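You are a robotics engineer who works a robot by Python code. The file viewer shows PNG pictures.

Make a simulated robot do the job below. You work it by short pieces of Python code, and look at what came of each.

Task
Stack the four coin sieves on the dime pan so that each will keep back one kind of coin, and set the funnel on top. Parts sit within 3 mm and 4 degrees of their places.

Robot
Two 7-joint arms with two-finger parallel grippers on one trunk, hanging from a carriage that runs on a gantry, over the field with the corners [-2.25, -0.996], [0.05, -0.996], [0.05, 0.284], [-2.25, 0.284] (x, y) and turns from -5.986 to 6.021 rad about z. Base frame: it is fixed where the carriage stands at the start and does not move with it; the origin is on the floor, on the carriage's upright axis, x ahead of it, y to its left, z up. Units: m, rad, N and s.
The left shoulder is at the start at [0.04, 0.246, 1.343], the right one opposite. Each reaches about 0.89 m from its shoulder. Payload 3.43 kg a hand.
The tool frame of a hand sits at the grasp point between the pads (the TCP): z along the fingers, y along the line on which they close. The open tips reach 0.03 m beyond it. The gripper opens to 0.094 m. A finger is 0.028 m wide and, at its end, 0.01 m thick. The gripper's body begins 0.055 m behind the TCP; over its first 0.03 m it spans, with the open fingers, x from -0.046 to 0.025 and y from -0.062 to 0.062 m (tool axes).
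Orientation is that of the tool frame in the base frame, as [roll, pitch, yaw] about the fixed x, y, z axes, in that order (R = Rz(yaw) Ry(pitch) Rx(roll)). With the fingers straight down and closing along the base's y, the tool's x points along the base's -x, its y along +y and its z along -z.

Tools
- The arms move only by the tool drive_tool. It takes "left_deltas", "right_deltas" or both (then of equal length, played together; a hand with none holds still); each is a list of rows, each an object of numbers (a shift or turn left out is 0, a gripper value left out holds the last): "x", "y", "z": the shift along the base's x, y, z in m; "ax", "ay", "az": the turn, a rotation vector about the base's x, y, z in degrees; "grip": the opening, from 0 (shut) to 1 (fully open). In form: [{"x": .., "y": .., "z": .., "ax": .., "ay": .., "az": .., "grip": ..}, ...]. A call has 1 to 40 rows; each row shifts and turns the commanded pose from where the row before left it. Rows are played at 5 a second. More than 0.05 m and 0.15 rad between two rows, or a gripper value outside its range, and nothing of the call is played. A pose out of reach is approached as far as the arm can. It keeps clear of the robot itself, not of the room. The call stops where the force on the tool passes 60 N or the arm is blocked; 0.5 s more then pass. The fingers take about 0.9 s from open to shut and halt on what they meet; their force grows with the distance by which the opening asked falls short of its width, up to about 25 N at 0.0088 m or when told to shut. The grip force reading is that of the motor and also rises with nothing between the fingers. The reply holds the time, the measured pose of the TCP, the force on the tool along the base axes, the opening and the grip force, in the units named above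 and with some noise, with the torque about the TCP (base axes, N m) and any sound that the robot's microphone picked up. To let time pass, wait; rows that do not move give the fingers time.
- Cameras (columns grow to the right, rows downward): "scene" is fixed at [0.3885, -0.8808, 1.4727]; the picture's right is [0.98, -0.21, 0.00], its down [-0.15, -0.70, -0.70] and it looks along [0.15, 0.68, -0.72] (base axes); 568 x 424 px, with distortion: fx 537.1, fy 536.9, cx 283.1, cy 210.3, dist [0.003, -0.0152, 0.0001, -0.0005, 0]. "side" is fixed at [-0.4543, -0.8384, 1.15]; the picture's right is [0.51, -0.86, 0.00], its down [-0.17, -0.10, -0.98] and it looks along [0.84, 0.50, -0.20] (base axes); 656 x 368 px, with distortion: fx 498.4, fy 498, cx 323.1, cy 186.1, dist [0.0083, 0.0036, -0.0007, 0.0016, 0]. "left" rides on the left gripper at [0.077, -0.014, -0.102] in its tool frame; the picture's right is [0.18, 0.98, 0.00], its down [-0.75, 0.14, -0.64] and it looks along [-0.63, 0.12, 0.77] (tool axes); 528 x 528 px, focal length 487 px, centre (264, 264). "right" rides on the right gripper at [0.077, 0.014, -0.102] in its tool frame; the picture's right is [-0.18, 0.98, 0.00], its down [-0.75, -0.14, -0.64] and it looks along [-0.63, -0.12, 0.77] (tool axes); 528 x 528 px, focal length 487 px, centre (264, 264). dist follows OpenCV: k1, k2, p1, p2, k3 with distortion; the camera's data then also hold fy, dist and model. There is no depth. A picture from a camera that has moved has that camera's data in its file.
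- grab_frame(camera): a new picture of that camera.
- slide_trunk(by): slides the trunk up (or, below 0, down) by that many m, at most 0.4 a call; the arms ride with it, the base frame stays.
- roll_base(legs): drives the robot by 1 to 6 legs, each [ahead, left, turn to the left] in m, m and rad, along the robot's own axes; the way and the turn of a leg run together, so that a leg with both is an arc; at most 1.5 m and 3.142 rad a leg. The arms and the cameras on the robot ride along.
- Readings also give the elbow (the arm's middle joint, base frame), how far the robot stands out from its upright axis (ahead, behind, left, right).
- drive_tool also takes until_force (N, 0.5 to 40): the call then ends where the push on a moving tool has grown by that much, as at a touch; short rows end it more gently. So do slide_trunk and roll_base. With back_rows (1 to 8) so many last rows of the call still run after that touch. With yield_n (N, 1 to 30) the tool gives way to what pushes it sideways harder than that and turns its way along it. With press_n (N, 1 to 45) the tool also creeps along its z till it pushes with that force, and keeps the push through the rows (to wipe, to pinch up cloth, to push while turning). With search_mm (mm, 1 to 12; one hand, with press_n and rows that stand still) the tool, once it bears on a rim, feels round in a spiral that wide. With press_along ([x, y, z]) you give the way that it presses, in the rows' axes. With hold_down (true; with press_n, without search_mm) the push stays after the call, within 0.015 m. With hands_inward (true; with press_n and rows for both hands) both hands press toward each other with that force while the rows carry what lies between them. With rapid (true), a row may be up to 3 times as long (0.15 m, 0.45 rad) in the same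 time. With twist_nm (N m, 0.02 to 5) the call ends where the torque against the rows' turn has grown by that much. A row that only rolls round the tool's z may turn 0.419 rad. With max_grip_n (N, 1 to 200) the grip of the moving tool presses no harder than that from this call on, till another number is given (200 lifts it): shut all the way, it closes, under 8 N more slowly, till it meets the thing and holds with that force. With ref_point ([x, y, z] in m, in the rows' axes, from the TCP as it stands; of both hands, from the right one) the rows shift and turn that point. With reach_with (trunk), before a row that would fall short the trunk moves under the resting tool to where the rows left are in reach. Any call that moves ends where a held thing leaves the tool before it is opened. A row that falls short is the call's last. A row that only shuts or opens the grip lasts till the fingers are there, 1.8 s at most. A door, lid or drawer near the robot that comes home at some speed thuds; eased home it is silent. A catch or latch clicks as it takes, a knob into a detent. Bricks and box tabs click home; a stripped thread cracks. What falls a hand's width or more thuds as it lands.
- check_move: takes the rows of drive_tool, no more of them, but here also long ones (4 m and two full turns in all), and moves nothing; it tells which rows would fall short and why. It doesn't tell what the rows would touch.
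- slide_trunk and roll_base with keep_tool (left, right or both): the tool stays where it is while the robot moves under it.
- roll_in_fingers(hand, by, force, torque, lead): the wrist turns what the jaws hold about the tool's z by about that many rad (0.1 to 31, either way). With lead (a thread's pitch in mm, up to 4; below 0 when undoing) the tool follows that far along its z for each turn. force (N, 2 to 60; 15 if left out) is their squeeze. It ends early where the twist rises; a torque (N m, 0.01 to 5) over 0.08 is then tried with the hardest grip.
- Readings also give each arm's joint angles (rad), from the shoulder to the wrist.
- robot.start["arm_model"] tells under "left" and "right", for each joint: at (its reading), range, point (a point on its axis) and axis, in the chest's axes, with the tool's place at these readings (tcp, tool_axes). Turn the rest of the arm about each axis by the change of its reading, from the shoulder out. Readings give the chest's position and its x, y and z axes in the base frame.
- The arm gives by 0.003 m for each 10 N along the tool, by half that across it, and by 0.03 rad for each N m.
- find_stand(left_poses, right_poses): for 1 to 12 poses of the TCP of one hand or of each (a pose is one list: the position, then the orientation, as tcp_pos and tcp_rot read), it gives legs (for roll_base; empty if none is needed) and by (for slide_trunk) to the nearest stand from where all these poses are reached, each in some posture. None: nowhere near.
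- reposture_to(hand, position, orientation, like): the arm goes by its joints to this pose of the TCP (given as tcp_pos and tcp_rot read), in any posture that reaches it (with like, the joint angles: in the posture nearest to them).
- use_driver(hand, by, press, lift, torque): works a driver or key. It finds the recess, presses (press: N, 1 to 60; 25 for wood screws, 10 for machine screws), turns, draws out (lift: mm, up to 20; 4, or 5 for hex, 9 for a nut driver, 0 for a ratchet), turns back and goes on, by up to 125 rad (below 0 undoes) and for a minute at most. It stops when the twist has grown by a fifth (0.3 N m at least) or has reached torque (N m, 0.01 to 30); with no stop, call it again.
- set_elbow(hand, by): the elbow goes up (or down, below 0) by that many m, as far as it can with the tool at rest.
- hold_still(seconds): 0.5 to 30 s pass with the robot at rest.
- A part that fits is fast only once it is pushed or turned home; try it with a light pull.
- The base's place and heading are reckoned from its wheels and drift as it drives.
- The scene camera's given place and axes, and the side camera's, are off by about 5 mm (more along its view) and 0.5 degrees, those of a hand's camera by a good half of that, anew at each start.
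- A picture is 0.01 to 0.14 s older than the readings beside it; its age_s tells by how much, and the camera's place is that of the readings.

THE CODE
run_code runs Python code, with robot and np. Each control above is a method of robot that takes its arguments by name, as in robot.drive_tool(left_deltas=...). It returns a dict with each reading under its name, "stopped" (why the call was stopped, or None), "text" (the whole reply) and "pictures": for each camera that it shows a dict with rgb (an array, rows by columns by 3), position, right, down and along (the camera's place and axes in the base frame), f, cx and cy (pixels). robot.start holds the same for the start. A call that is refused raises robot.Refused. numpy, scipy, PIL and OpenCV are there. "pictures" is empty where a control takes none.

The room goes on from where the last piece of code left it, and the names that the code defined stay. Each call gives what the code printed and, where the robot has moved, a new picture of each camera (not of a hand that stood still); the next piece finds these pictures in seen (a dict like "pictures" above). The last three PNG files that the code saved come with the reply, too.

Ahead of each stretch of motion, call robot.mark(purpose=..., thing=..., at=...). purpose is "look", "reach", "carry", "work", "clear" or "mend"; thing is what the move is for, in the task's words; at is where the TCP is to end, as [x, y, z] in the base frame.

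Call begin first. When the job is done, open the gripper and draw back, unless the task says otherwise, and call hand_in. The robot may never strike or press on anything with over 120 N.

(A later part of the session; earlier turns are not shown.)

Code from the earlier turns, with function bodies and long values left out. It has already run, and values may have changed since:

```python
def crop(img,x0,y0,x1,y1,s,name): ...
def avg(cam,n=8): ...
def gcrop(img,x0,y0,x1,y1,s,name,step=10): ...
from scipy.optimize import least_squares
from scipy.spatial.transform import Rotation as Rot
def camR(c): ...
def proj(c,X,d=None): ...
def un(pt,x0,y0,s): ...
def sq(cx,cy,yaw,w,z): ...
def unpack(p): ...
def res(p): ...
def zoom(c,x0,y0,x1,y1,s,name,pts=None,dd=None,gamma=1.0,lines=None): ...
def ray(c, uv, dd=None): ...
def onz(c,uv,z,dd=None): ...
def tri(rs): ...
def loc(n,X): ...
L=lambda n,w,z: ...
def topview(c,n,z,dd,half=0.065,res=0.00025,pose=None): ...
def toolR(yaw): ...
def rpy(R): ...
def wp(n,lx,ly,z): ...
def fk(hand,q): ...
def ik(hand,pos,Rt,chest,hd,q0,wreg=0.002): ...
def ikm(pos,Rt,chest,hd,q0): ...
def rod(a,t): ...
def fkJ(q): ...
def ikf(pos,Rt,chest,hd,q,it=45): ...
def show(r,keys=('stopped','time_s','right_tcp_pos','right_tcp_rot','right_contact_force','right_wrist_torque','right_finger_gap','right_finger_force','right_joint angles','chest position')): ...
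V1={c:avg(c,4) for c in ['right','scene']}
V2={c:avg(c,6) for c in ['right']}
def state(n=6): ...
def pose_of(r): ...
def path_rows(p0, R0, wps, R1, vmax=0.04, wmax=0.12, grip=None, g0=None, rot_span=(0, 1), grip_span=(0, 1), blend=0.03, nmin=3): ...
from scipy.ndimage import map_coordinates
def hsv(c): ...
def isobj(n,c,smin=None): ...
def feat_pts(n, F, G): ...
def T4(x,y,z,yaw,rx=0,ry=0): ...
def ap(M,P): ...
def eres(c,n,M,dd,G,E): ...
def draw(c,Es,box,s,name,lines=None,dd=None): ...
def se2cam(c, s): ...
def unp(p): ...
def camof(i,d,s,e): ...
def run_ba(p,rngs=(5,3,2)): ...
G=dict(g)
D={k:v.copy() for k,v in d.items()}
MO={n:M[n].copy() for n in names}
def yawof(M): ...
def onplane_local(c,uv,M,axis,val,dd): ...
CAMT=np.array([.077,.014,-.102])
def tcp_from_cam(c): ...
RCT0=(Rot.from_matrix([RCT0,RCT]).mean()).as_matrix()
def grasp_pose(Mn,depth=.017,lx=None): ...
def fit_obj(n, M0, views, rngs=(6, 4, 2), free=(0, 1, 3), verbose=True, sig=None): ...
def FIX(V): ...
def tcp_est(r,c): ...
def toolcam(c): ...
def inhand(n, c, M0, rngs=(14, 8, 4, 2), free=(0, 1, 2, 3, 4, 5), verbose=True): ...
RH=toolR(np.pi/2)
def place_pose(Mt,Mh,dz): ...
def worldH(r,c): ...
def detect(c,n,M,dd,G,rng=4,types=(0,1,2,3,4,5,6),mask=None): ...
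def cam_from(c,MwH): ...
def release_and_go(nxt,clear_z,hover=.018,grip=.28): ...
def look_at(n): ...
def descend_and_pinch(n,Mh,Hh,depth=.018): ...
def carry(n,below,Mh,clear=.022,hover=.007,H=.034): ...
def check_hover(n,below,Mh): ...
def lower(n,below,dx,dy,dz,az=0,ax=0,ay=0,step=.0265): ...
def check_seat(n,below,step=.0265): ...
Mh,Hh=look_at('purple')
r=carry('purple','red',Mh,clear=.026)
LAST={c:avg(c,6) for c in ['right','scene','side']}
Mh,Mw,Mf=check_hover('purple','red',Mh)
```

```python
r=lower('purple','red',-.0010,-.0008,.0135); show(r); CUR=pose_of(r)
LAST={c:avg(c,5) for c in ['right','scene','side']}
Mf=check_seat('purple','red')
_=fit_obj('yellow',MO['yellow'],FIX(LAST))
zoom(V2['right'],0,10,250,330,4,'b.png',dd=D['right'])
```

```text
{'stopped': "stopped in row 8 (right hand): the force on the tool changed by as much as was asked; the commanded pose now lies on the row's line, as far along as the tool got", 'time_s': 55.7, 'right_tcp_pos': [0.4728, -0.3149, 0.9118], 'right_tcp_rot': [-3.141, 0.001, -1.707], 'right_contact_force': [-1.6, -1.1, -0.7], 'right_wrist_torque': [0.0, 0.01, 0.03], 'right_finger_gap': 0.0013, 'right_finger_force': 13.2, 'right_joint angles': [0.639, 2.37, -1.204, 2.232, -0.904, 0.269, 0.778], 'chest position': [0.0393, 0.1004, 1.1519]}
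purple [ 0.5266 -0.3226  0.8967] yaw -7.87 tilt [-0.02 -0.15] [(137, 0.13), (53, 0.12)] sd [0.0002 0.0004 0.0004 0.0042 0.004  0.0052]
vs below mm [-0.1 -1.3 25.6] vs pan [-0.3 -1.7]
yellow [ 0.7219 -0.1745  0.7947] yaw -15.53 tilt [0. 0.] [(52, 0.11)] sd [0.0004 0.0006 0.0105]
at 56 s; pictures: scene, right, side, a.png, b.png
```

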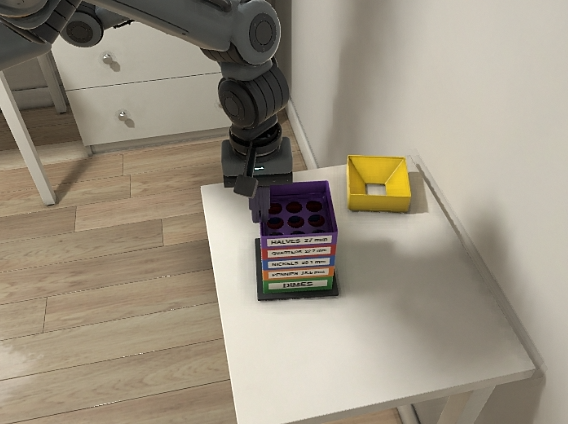

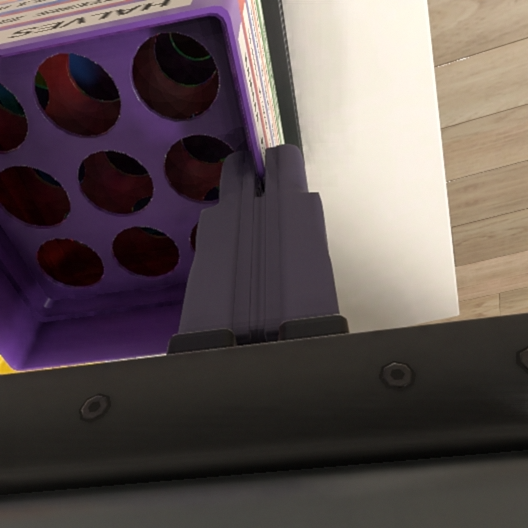

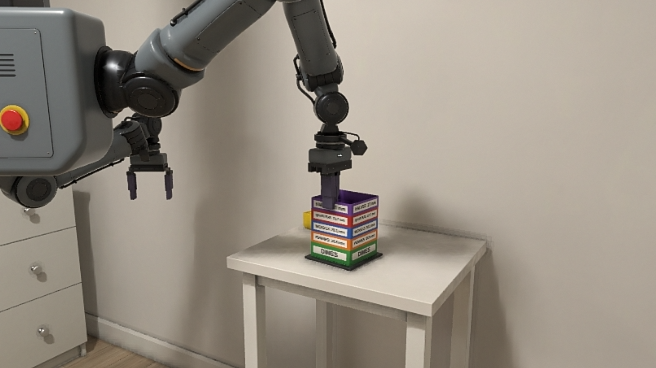

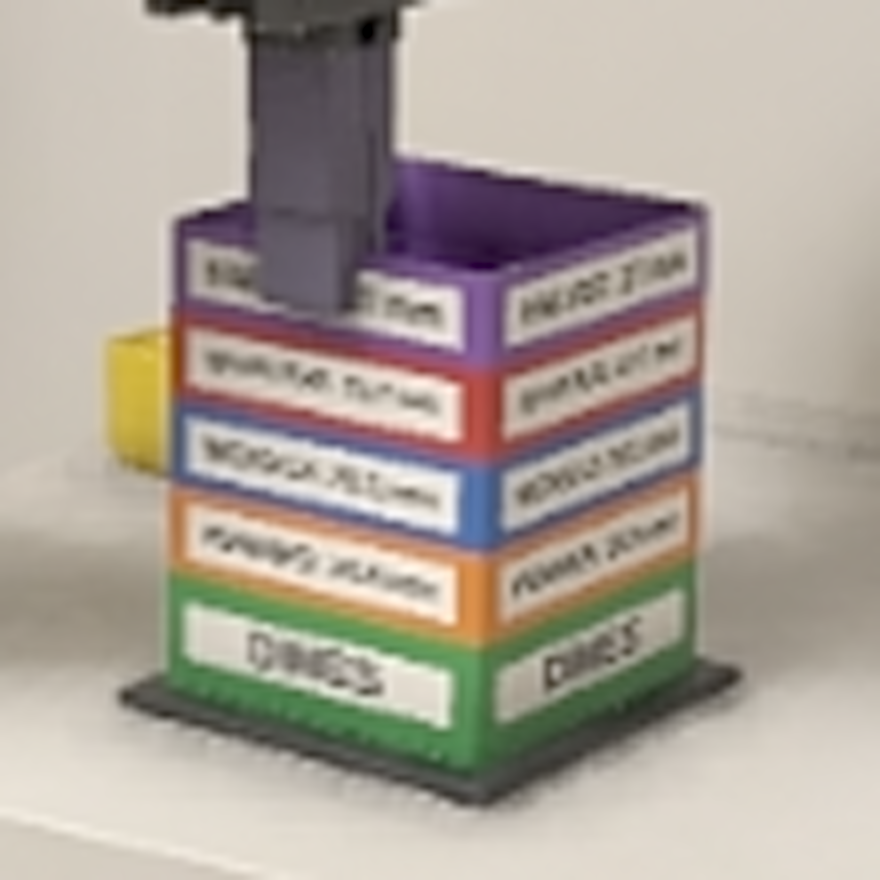

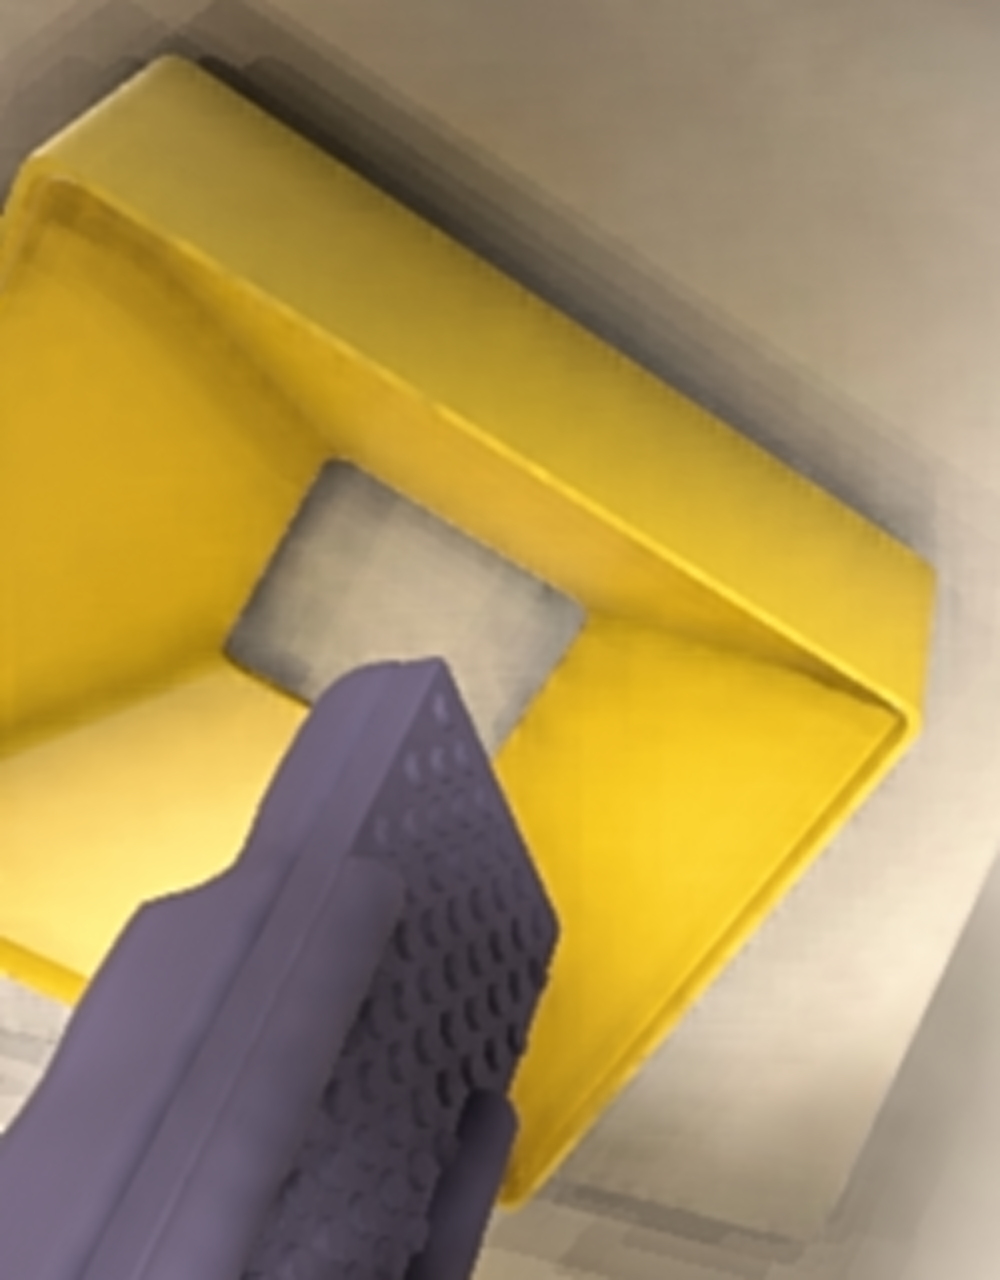

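```python
MO['purple']=T4(*Mf[:3,3],yawof(Mf))
c2=V2['right']; My,ob=fit_obj('yellow',MO['yellow'],[(c2,D['right'])],free=(0,1,2,3))
U=lambda X,Y: un((X,Y),0,10,4)
print('wall bottom',[onplane_local(c2,U(*q),My,0,-.0553,D['right']) for q in [(200,66),(500,277),(900,547)]])
print('rim outer',[onplane_local(c2,U(*q),My,2,0,D['right']) for q in [(440,404),(700,574)]])
print('lip bottom +y',[onplane_local(c2,U(*q),My,1,.0532,D['right']) for q in [(870,738),(800,822),(700,940)]])
print('rim inner/outer +y',[onplane_local(c2,U(*q),My,2,0,D['right']) for q in [(800,857),(806,866)]])
print('throat -x edge',[onplane_local(c2,U(*q),My,0,-.02,D['right']) for q in [(400,493),(540,583)]])
print('throat +x edge',[onplane_local(c2,U(*q),My,0,.02,D['right']) for q in [(265,676),(262,684)]])
zoom(c2,40,110,160,200,9,'a.png',dd=D['right'],gamma=1.2)
zoom(c2,150,130,245,260,9,'b.png',dd=D['right'],gamma=2.0)
zoom(V1['right'],110,15,205,105,11,'c.png',gamma=1.0)
```

```text
yellow [ 0.7225 -0.1748  0.7938] yaw -15.07 tilt [0. 0.] [(86, 0.25)] sd [0.0003 0.0001 0.0005 0.0028]
wall bottom [array([-0.0553, -0.0519, -0.0427]), array([-0.0553, -0.0116, -0.0396]), array([-0.0553,  0.0494, -0.038 ])]
rim outer [array([-0.0564, -0.0098,  0.    ]), array([-0.0556,  0.0239,  0.    ])]
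lip bottom +y [array([-0.0469,  0.0532, -0.003 ]), array([-0.0297,  0.0532, -0.0043]), array([-0.0024,  0.0532, -0.0069])]
rim inner/outer +y [array([-0.0277,  0.055 ,  0.    ]), array([-0.0269,  0.0564,  0.    ])]
throat -x edge [array([-0.02  , -0.0095, -0.0403]), array([-0.02  ,  0.012 , -0.0389])]
throat +x edge [array([ 0.02  , -0.0134, -0.0423]), array([ 0.02  , -0.0132, -0.0402])]
at 56 s; pictures: a.png, b.png, c.png
```

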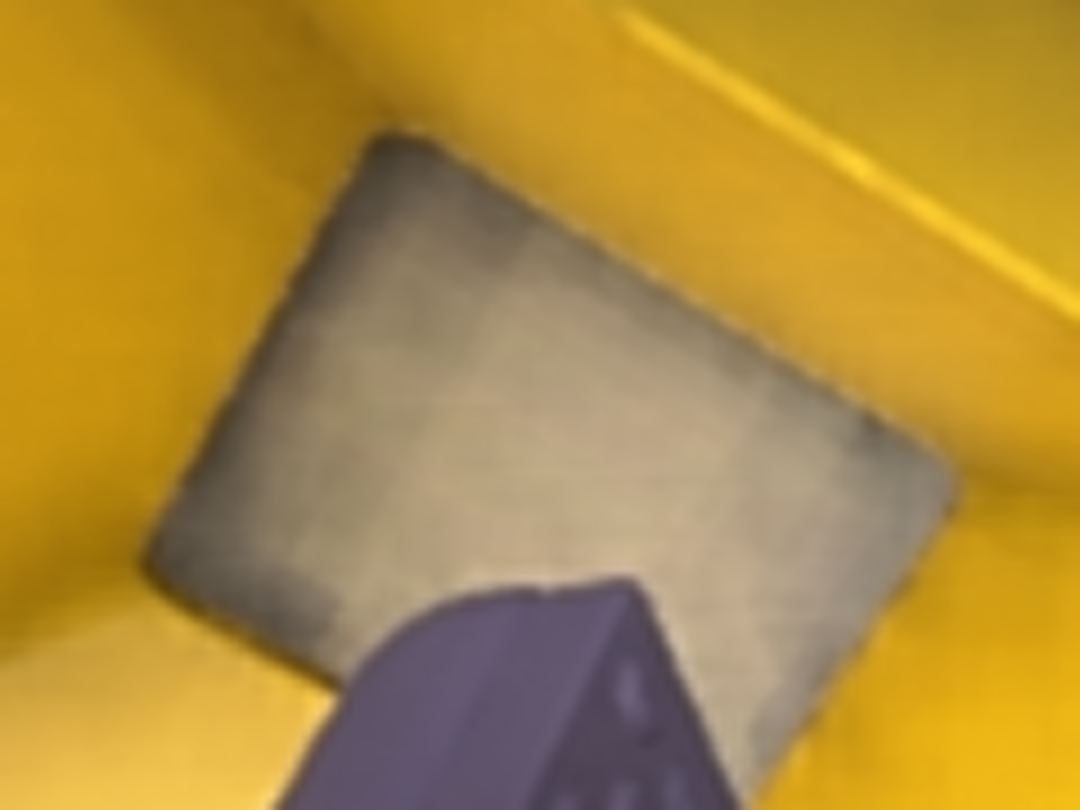

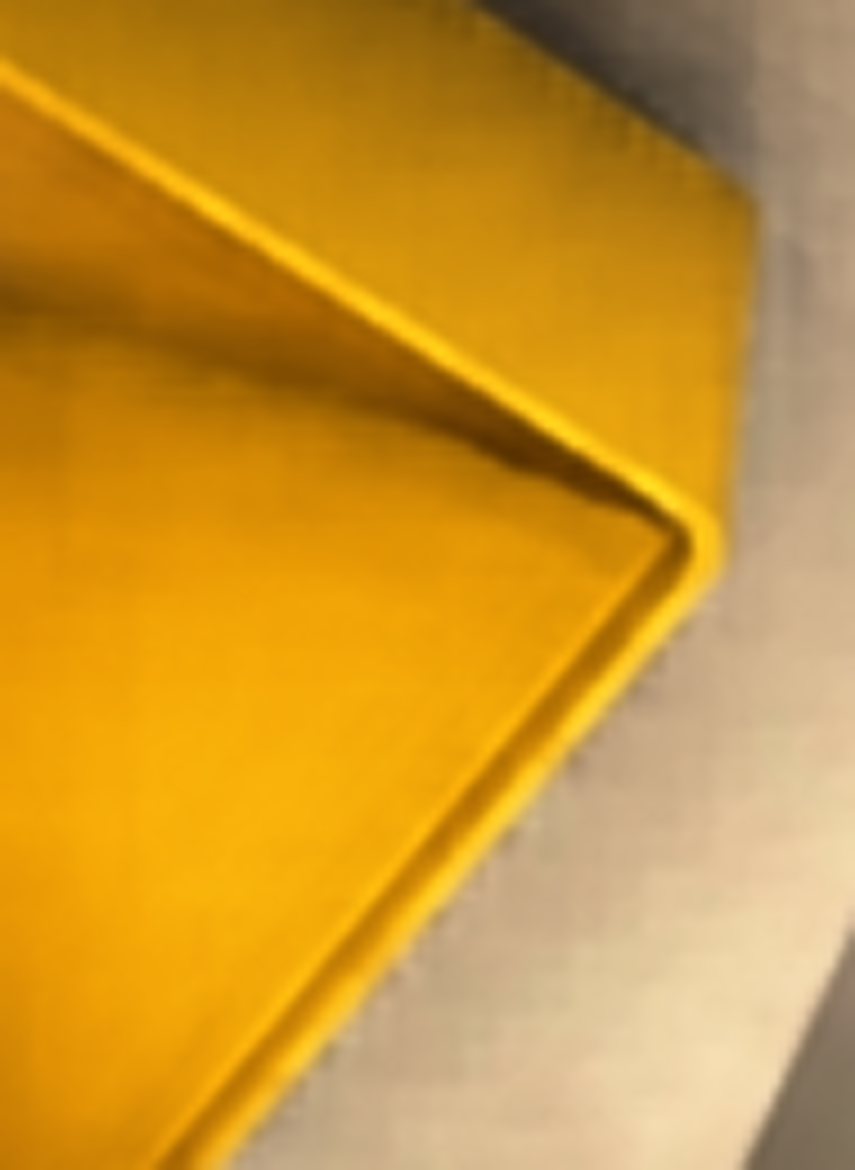

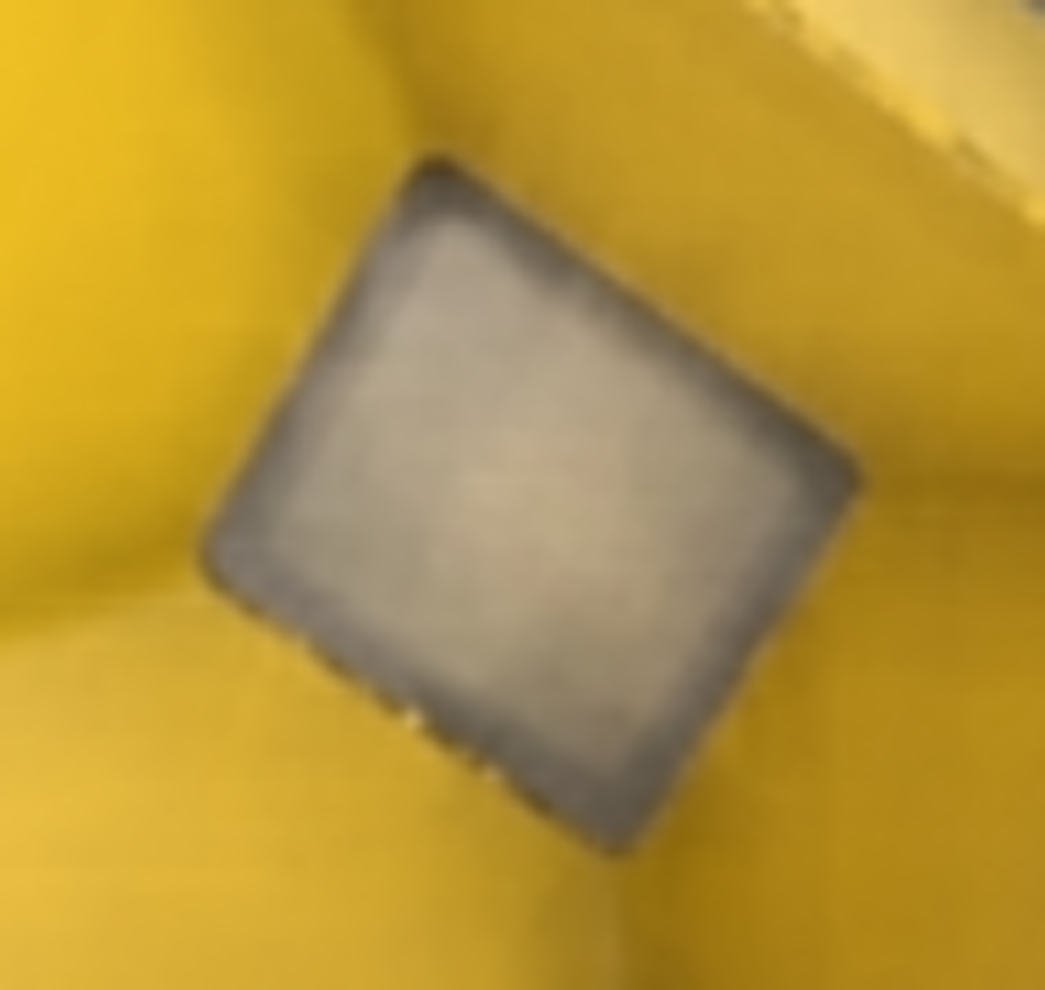

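```python
FX=(.020+.0553)/2
pc=tcp_est(r,LAST['right']); gp_,gR=grasp_pose(MO['yellow'],depth=-.014,lx=-FX)
rows=path_rows(pc,pose_of(r)[1],[np.r_[pc[:2],.958],np.r_[gp_[:2],.958],gp_],gR,vmax=0.038,rot_span=(.15,.9),blend=.04,grip=.52,g0=.28,grip_span=(.2,.7))
ck=robot.check_move(right_deltas=rows+[dict(z=-.03),dict(z=-.028)])['text']; print(len(rows),gp_,ck)
print(np.cumsum([[q['x'],q['y'],q['z']] for q in rows],0).round(3)+pc.round(3))
assert ck.startswith('every row')
robot.mark(purpose='clear',thing='halves sieve',at=[float(pc[0]),float(pc[1]),.958])
robot.drive_tool(right_deltas=[dict(grip=.28)])
robot.mark(purpose='reach',thing='funnel',at=[float(x) for x in gp_-[0,0,.058]])
r=robot.drive_tool(right_deltas=rows); show(r); CUR=pose_of(r)
LAST={c:avg(c,6) for c in ['right','scene','side']}
Mh,Hh=look_at('yellow')
Mf,_=fit_obj('purple',MO['purple'],FIX(LAST),free=(0,1,2,3))
for n in ('red','blue','orange','green'): fit_obj(n,MO[n],FIX(LAST),free=(0,1,2,3))
```

```text
16 [ 0.68571327 -0.16418055  0.83870863] every row is in reach
[[ 0.472 -0.315  0.915]
 [ 0.473 -0.315  0.928]
 [ 0.479 -0.31   0.946]
 [ 0.497 -0.298  0.957]
 [ 0.521 -0.28   0.958]
 [ 0.549 -0.261  0.958]
 [ 0.578 -0.24   0.958]
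 [ 0.608 -0.219  0.958]
 [ 0.638 -0.197  0.958]
 [ 0.668 -0.177  0.955]
 [ 0.684 -0.165  0.931]
 [ 0.685 -0.164  0.901]
 [ 0.685 -0.164  0.875]
 [ 0.685 -0.164  0.856]
 [ 0.685 -0.164  0.843]
 [ 0.685 -0.164  0.839]]
{'stopped': None, 'time_s': 60.4, 'right_tcp_pos': [0.6857, -0.1634, 0.8391], 'right_tcp_rot': [3.141, 0.001, -1.84], 'right_contact_force': [-0.4, -0.3, -0.5], 'right_wrist_torque': [0.03, -0.03, -0.04], 'right_finger_gap': 0.0482, 'right_finger_force': 0.0, 'right_joint angles': [-0.646, 2.021, 0.098, 1.651, -0.948, 0.311, 1.182], 'chest position': [0.04, 0.1018, 1.1504]}
yellow [ 0.0371  0.0002 -0.0426] yaw -0.33 tilt [-0.01  0.01] [(88, 0.19)] sd [0.0001 0.0001 0.0003 0.0037]
expected in hand frame [ 0.0384 -0.0008 -0.0437] -0.08
purple [ 0.5266 -0.3225  0.897 ] yaw -7.77 tilt [0. 0.] [(153, 0.18), (76, 0.1)] sd [0.0002 0.0003 0.0003 0.0041]
red [ 0.5265 -0.322   0.8713] yaw -7.56 tilt [0. 0.] [(71, 0.17), (70, 0.06)] sd [0.0005 0.0004 0.0003 0.006 ]
blue [ 0.5264 -0.3214  0.8423] yaw -7.23 tilt [0. 0.] [(8, 0.08), (13, 0.11)] sd [0.001  0.0011 0.002  0.0191]
orange [ 0.5271 -0.3217  0.8189] yaw -7.96 tilt [0. 0.] [(34, 0.13), (47, 0.1)] sd [0.0007 0.0005 0.0005 0.0094]
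green [ 0.5266 -0.3211  0.7931] yaw -7.96 tilt [0. 0.] [(45, 0.13), (35, 0.17)] sd [0.0007 0.0004 0.0005 0.0089]
at 60 s; pictures: scene, right, side, a.png
```

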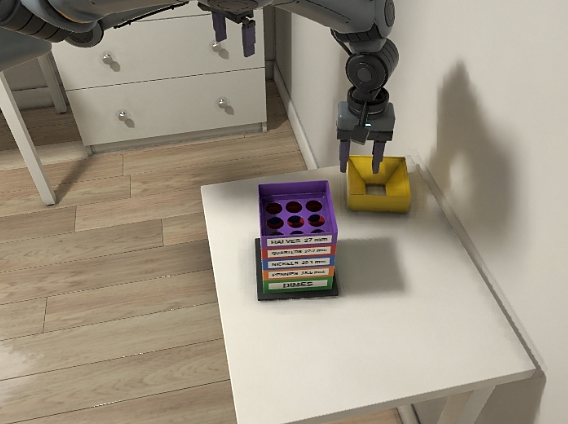

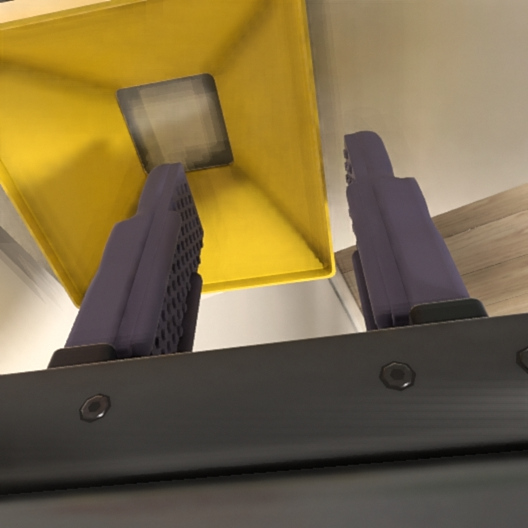

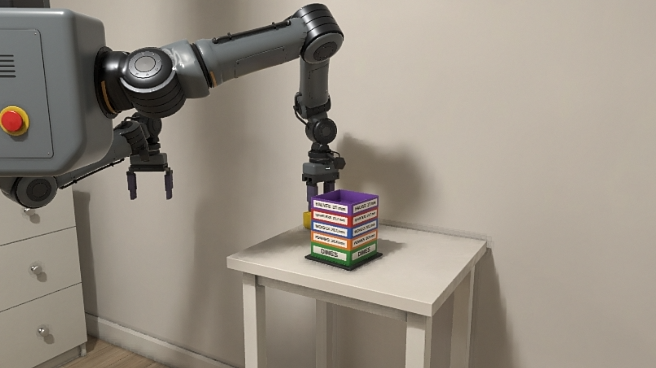

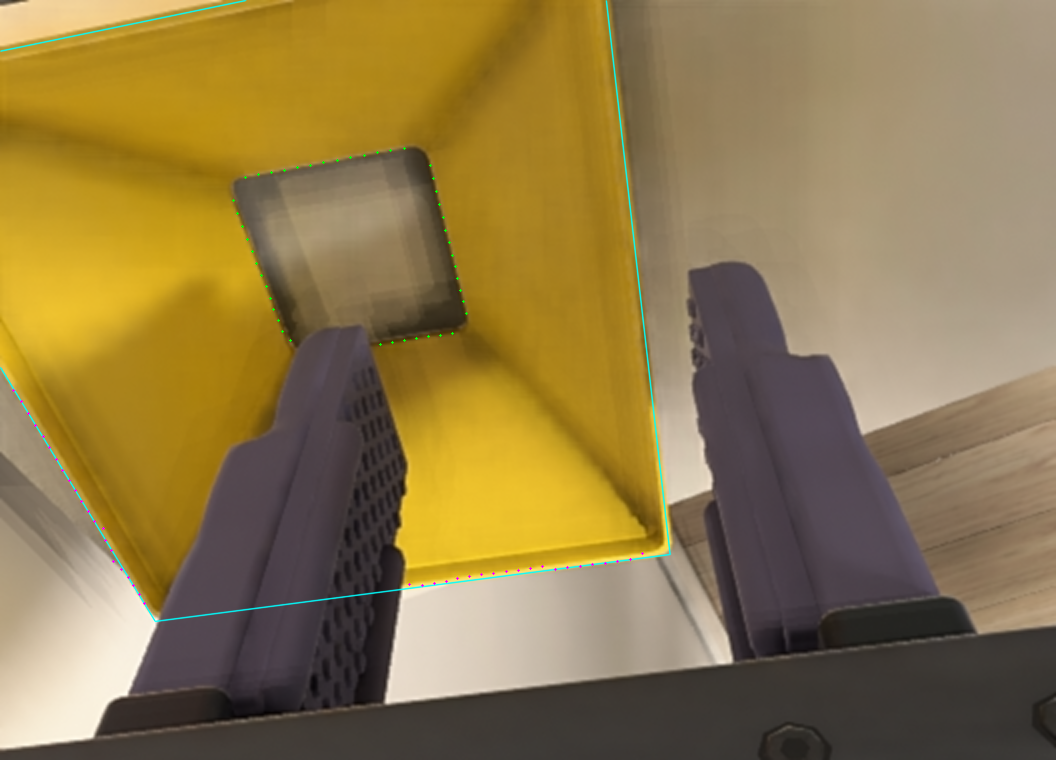

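```python
dl=Hh[:3,:3]@(Mh[:3,3]-[FX,0,.0142]); pc=Hh[:3,3]; print(dl)
rows=path_rows(pc,Hh[:3,:3]@RH,[pc+dl],toolR(yawof(Hh@Mh)+np.pi/2),vmax=0.009)
robot.mark(purpose='reach',thing='funnel',at=[float(x) for x in pc+dl])
r=robot.drive_tool(right_deltas=rows,until_force=4); show(r); CUR=pose_of(r)
LAST={c:avg(c,6) for c in ['right','scene']}
Mh,ob,q=inhand('yellow',LAST['right'],T4(FX,0,.014,0),rngs=(10,4,2),free=(0,1,2,3))
draw(q,[ob[0][2]],(0,0,528,380),2,'a.png',lines=[ap(Mh,sq(0,0,0,G['w'],0)),ap(Mh,sq(0,0,0,.04,-.0404))],dd=D['right'])
print(tcp_from_cam(LAST['right'])[0])
```

```text
[-0.00046726  0.00037168 -0.05680573]
{'stopped': None, 'time_s': 63.4, 'right_tcp_pos': [0.6859, -0.1618, 0.7824], 'right_tcp_rot': [3.139, 0.002, -1.849], 'right_contact_force': [-0.1, 0.4, -0.3], 'right_wrist_torque': [-0.01, -0.01, 0.0], 'right_finger_gap': 0.0482, 'right_finger_force': 0.1, 'right_joint angles': [-0.866, 2.028, 0.166, 1.6, -0.813, 0.272, 1.218], 'chest position': [0.0399, 0.1018, 1.1504]}
yellow [0.0388 0.0015 0.0124] yaw -0.05 tilt [0. 0.] [(19, 0.13)] sd [0.0006 0.0006 0.0011 0.012 ]
[ 0.68379123 -0.16371404  0.78182074]
at 63 s; pictures: scene, right, side, a.png
```

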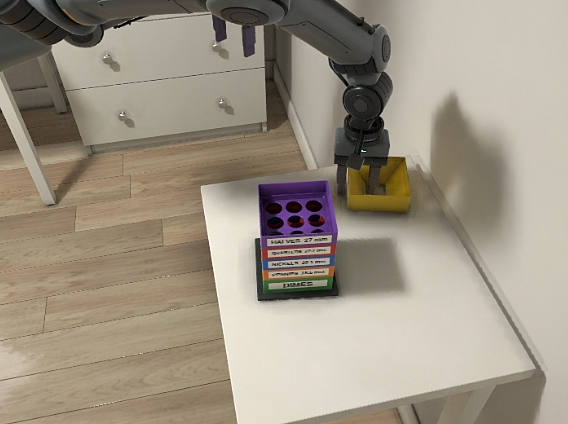

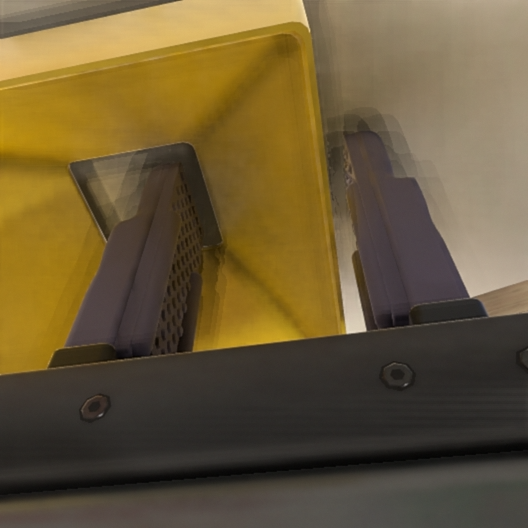

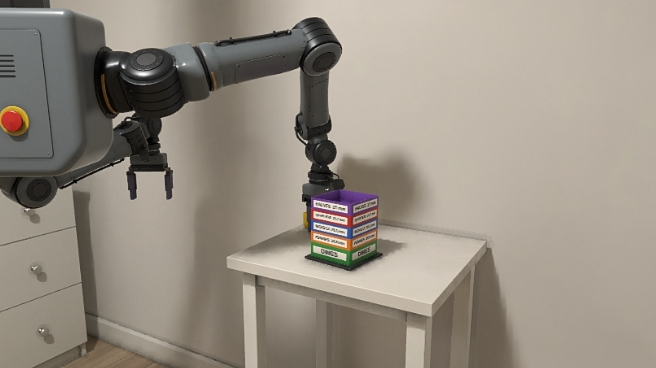

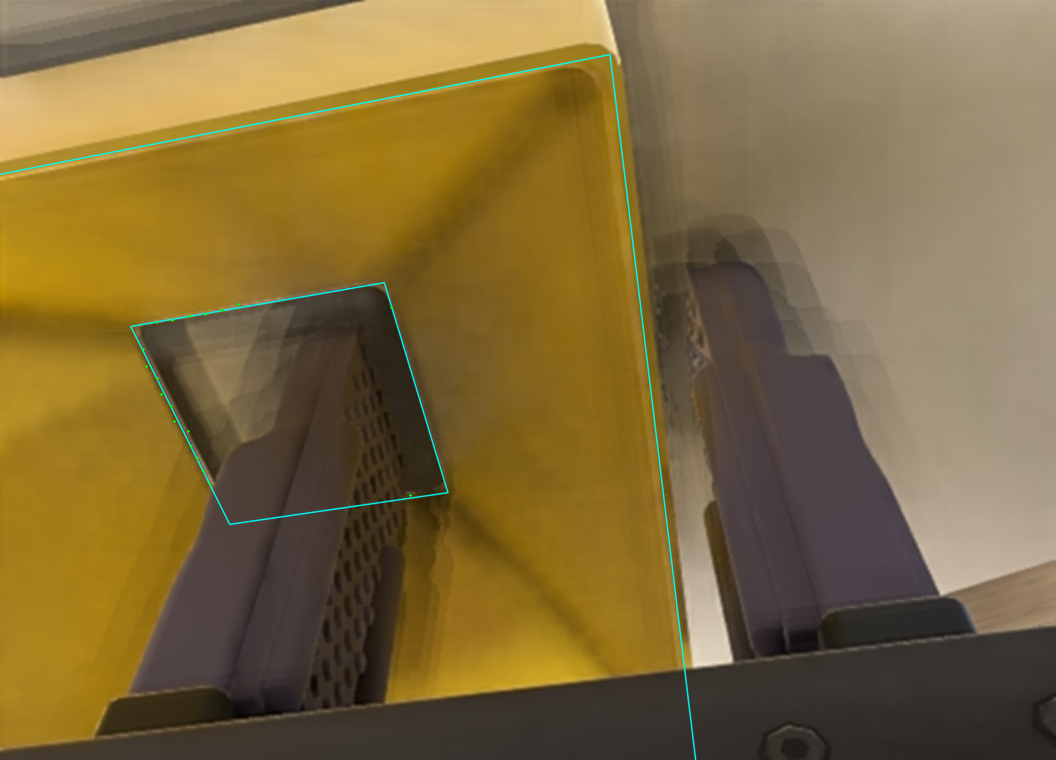

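```python
HY=G['w']/2-.0002
def gedges(c,dd,M,segs,rng):
    img=c['f32']; out=[]; ss=np.arange(-rng-1,rng+1.01,.25)
    for si,(A,B,n_,pol) in enumerate(segs):
        A=np.array(A);B=np.array(B); P=A+np.linspace(0,1,n_)[:,None]*(B-A)
        u=proj(c,ap(M,P),dd); tv=proj(c,ap(M,P+(B-A)*1e-3),dd)-u; nv=np.stack([-tv[:,1],tv[:,0]],1); nv/=np.linalg.norm(nv,axis=1)[:,None]
        for i in range(n_):
            q=u[i]+ss[:,None]*nv[i]
            if q.min()<1 or q[:,0].max()>img.shape[1]-2 or q[:,1].max()>img.shape[0]-2: continue
            pr=np.stack([map_coordinates(img[...,j],[q[:,1],q[:,0]],order=1) for j in range(3)],1)
            g_=np.linalg.norm(pr[4:]-pr[:-4],axis=1); b=np.argmax(g_)
            if b<2 or b>len(g_)-3 or g_[b]<10: continue
            w_=g_[b-2:b+3]-g_[b-2:b+3].min()+1e-6; s0=(ss[b:b+5]*w_).sum()/w_.sum()
            out.append(np.r_[P[i],u[i]+s0*nv[i],nv[i],si])
    return np.array(out)
def fit_segs(M0,views,free=(0,1,2,3),rngs=(8,4,2)):
    def Mof(x):
        v=np.zeros(6); v[list(free)]=x; M=M0.copy(); M[:3,3]+=v[:3]; M[:3,:3]=Rot.from_rotvec([v[4],v[5],v[3]]).as_matrix()@M0[:3,:3]; return M
    x=np.zeros(len(free))
    for rng in rngs:
        ob=[(c,dd,gedges(c,dd,Mof(x),sg,rng)) for c,dd,sg in views]
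        def rr(x): 
            M=Mof(x); return np.concatenate([((proj(c,ap(M,E[:,:3]),dd)-E[:,3:5])*E[:,5:7]).sum(1) for c,dd,E in ob])
        def f(x):
            r_=rr(x)/.5; return np.r_[np.sign(r_)*np.sqrt(np.log1p(r_*r_))*.5,x/np.array([.02,.02,.02,.2,.2,.2])[list(free)]]
        so=least_squares(f,x,x_scale=.001); x=so.x
    M=Mof(x); print(M[:3,3].round(4),'yaw',round(np.degrees(yawof(M)),2),'tilt',np.degrees(M[:2,2]).round(2),len(rr(x)),np.median(np.abs(rr(x))).round(2),'sd',np.sqrt(np.diag(np.linalg.inv(so.jac.T@so.jac))).round(4))
    return M,ob
SEG_H=[((-.048,-HY,0),(.02,-HY,0),25,0),((-.01,-HY,-.038),(.03,-HY,-.038),15,0),((-HY,-.048,0),(-HY,.012,0),25,0),
       ((-.016,-.02,-.0395),(.017,-.02,-.0395),15,0),((.02,-.017,-.041),(.02,.008,-.041),12,0),((-.02,-.016,-.040),(-.02,.016,-.040),12,0)]
def hcam(c):
    q=dict(c); q['position']=RH@CAMT; q['right'],q['down'],q['along']=RCT0@RH.T; return q
q=hcam(LAST['right'])
Mh,ob=fit_segs(T4(.0375,0,.014,0),[(q,D['right'],SEG_H)])
draw(q,[ob[0][2]],(0,0,400,380),3,'a.png',lines=[ap(Mh,sq(0,0,0,2*HY,0)),ap(Mh,sq(0,0,0,.04,-.0404))],dd=D['right'])
```

```text
[ 0.0375 -0.0002  0.0139] yaw 0.22 tilt [0. 0.] 81 0.15 sd [0.0001 0.0001 0.0002 0.0016]
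at 63 s; pictures: a.png
```

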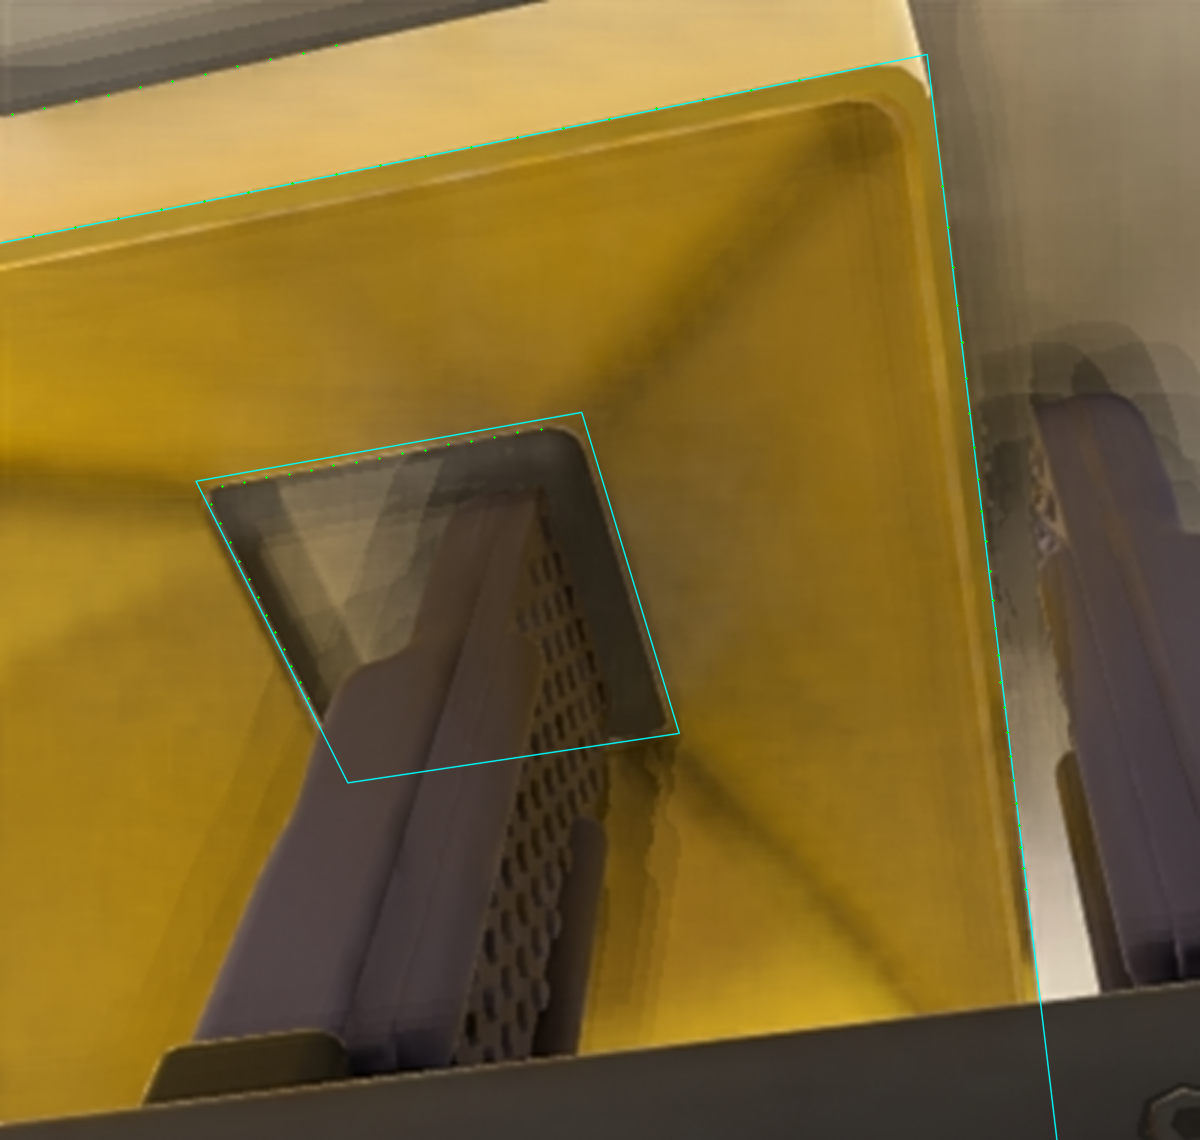

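```python
robot.mark(purpose='reach',thing='funnel',at=[.685,-.163,.782])
r=robot.drive_tool(right_deltas=[dict(grip=0.0)],max_grip_n=10); show(r); CUR=pose_of(r); HELD='yellow'
LAST={c:avg(c,4) for c in ['right']}
SEG_H=SEG_H[:5]
q=hcam(LAST['right'])
Mh,ob=fit_segs(Mh,[(q,D['right'],SEG_H)],free=(0,1,2,3,4,5))
```

```text
{'stopped': None, 'time_s': 64.8, 'right_tcp_pos': [0.6861, -0.1619, 0.7826], 'right_tcp_rot': [-3.141, 0.001, -1.848], 'right_contact_force': [-0.5, 0.0, 0.7], 'right_wrist_torque': [-0.03, -0.09, -0.02], 'right_finger_gap': 0.0377, 'right_finger_force': 9.0, 'right_joint angles': [-0.862, 2.026, 0.166, 1.604, -0.813, 0.267, 1.218], 'chest position': [0.04, 0.1018, 1.1505]}
[ 0.0381 -0.0004  0.0161] yaw 0.23 tilt [ 1.67 -0.22] 80 0.15 sd [0.0001 0.0001 0.0004 0.0021 0.002  0.0046]
at 65 s; pictures: scene, right, side
```

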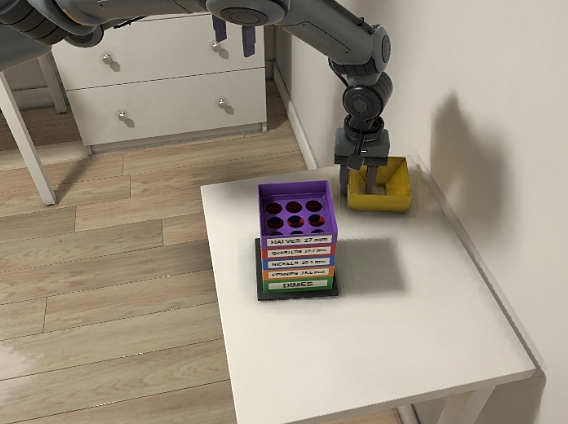

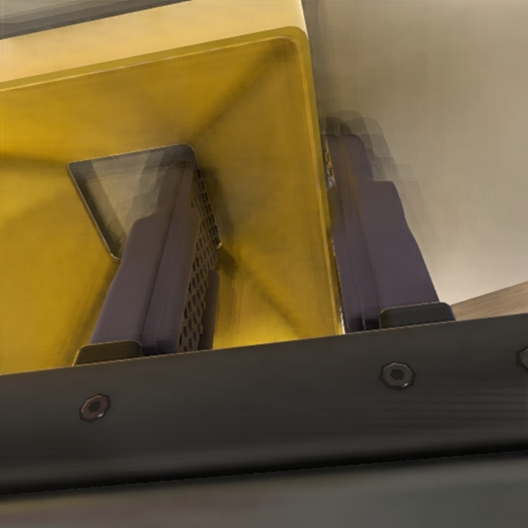

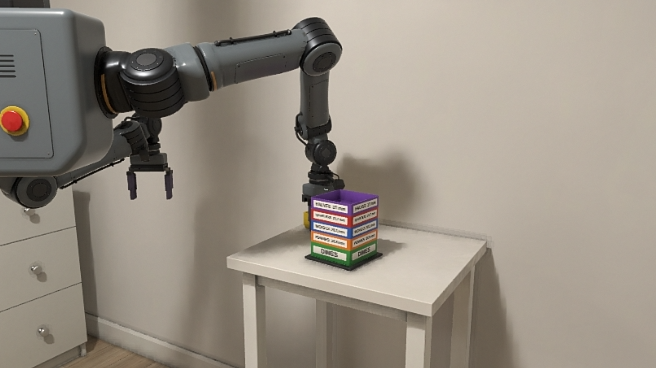

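```python
PREV=LAST
robot.mark(purpose='carry',thing='funnel',at=[.489,-.317,.921])
r=robot.drive_tool(right_deltas=[dict(z=.002),dict(z=.004),dict(z=.005),dict(z=.004)]); show(r); CUR=pose_of(r)
LAST={c:avg(c,4) for c in ['right','scene']}
q=hcam(LAST['right'])
Mh,ob=fit_segs(Mh,[(q,D['right'],SEG_H)],free=(0,1,2,3,4,5),rngs=(12,6,3,2))
draw(q,[ob[0][2]],(0,0,400,380),3,'a.png',lines=[ap(Mh,sq(0,0,0,2*HY,0)),ap(Mh,sq(0,0,0,.04,-.0404))],dd=D['right'])
zoom(LAST['scene'],325,120,435,230,9,'b.png')
```

```text
{'stopped': None, 'time_s': 66.2, 'right_tcp_pos': [0.6856, -0.1652, 0.7961], 'right_tcp_rot': [3.139, 0.001, -1.849], 'right_contact_force': [0.6, 0.6, -1.1], 'right_wrist_torque': [-0.01, 0.01, 0.01], 'right_finger_gap': 0.0349, 'right_finger_force': 10.1, 'right_joint angles': [-0.805, 2.021, 0.148, 1.618, -0.85, 0.278, 1.21], 'chest position': [0.0399, 0.1018, 1.1504]}
[ 0.0384 -0.0005  0.0117] yaw -0.51 tilt [ 5.21 -0.16] 66 0.16 sd [0.0001 0.0001 0.0005 0.0026 0.0022 0.0048]
at 66 s; pictures: scene, right, side, a.png, b.png
```

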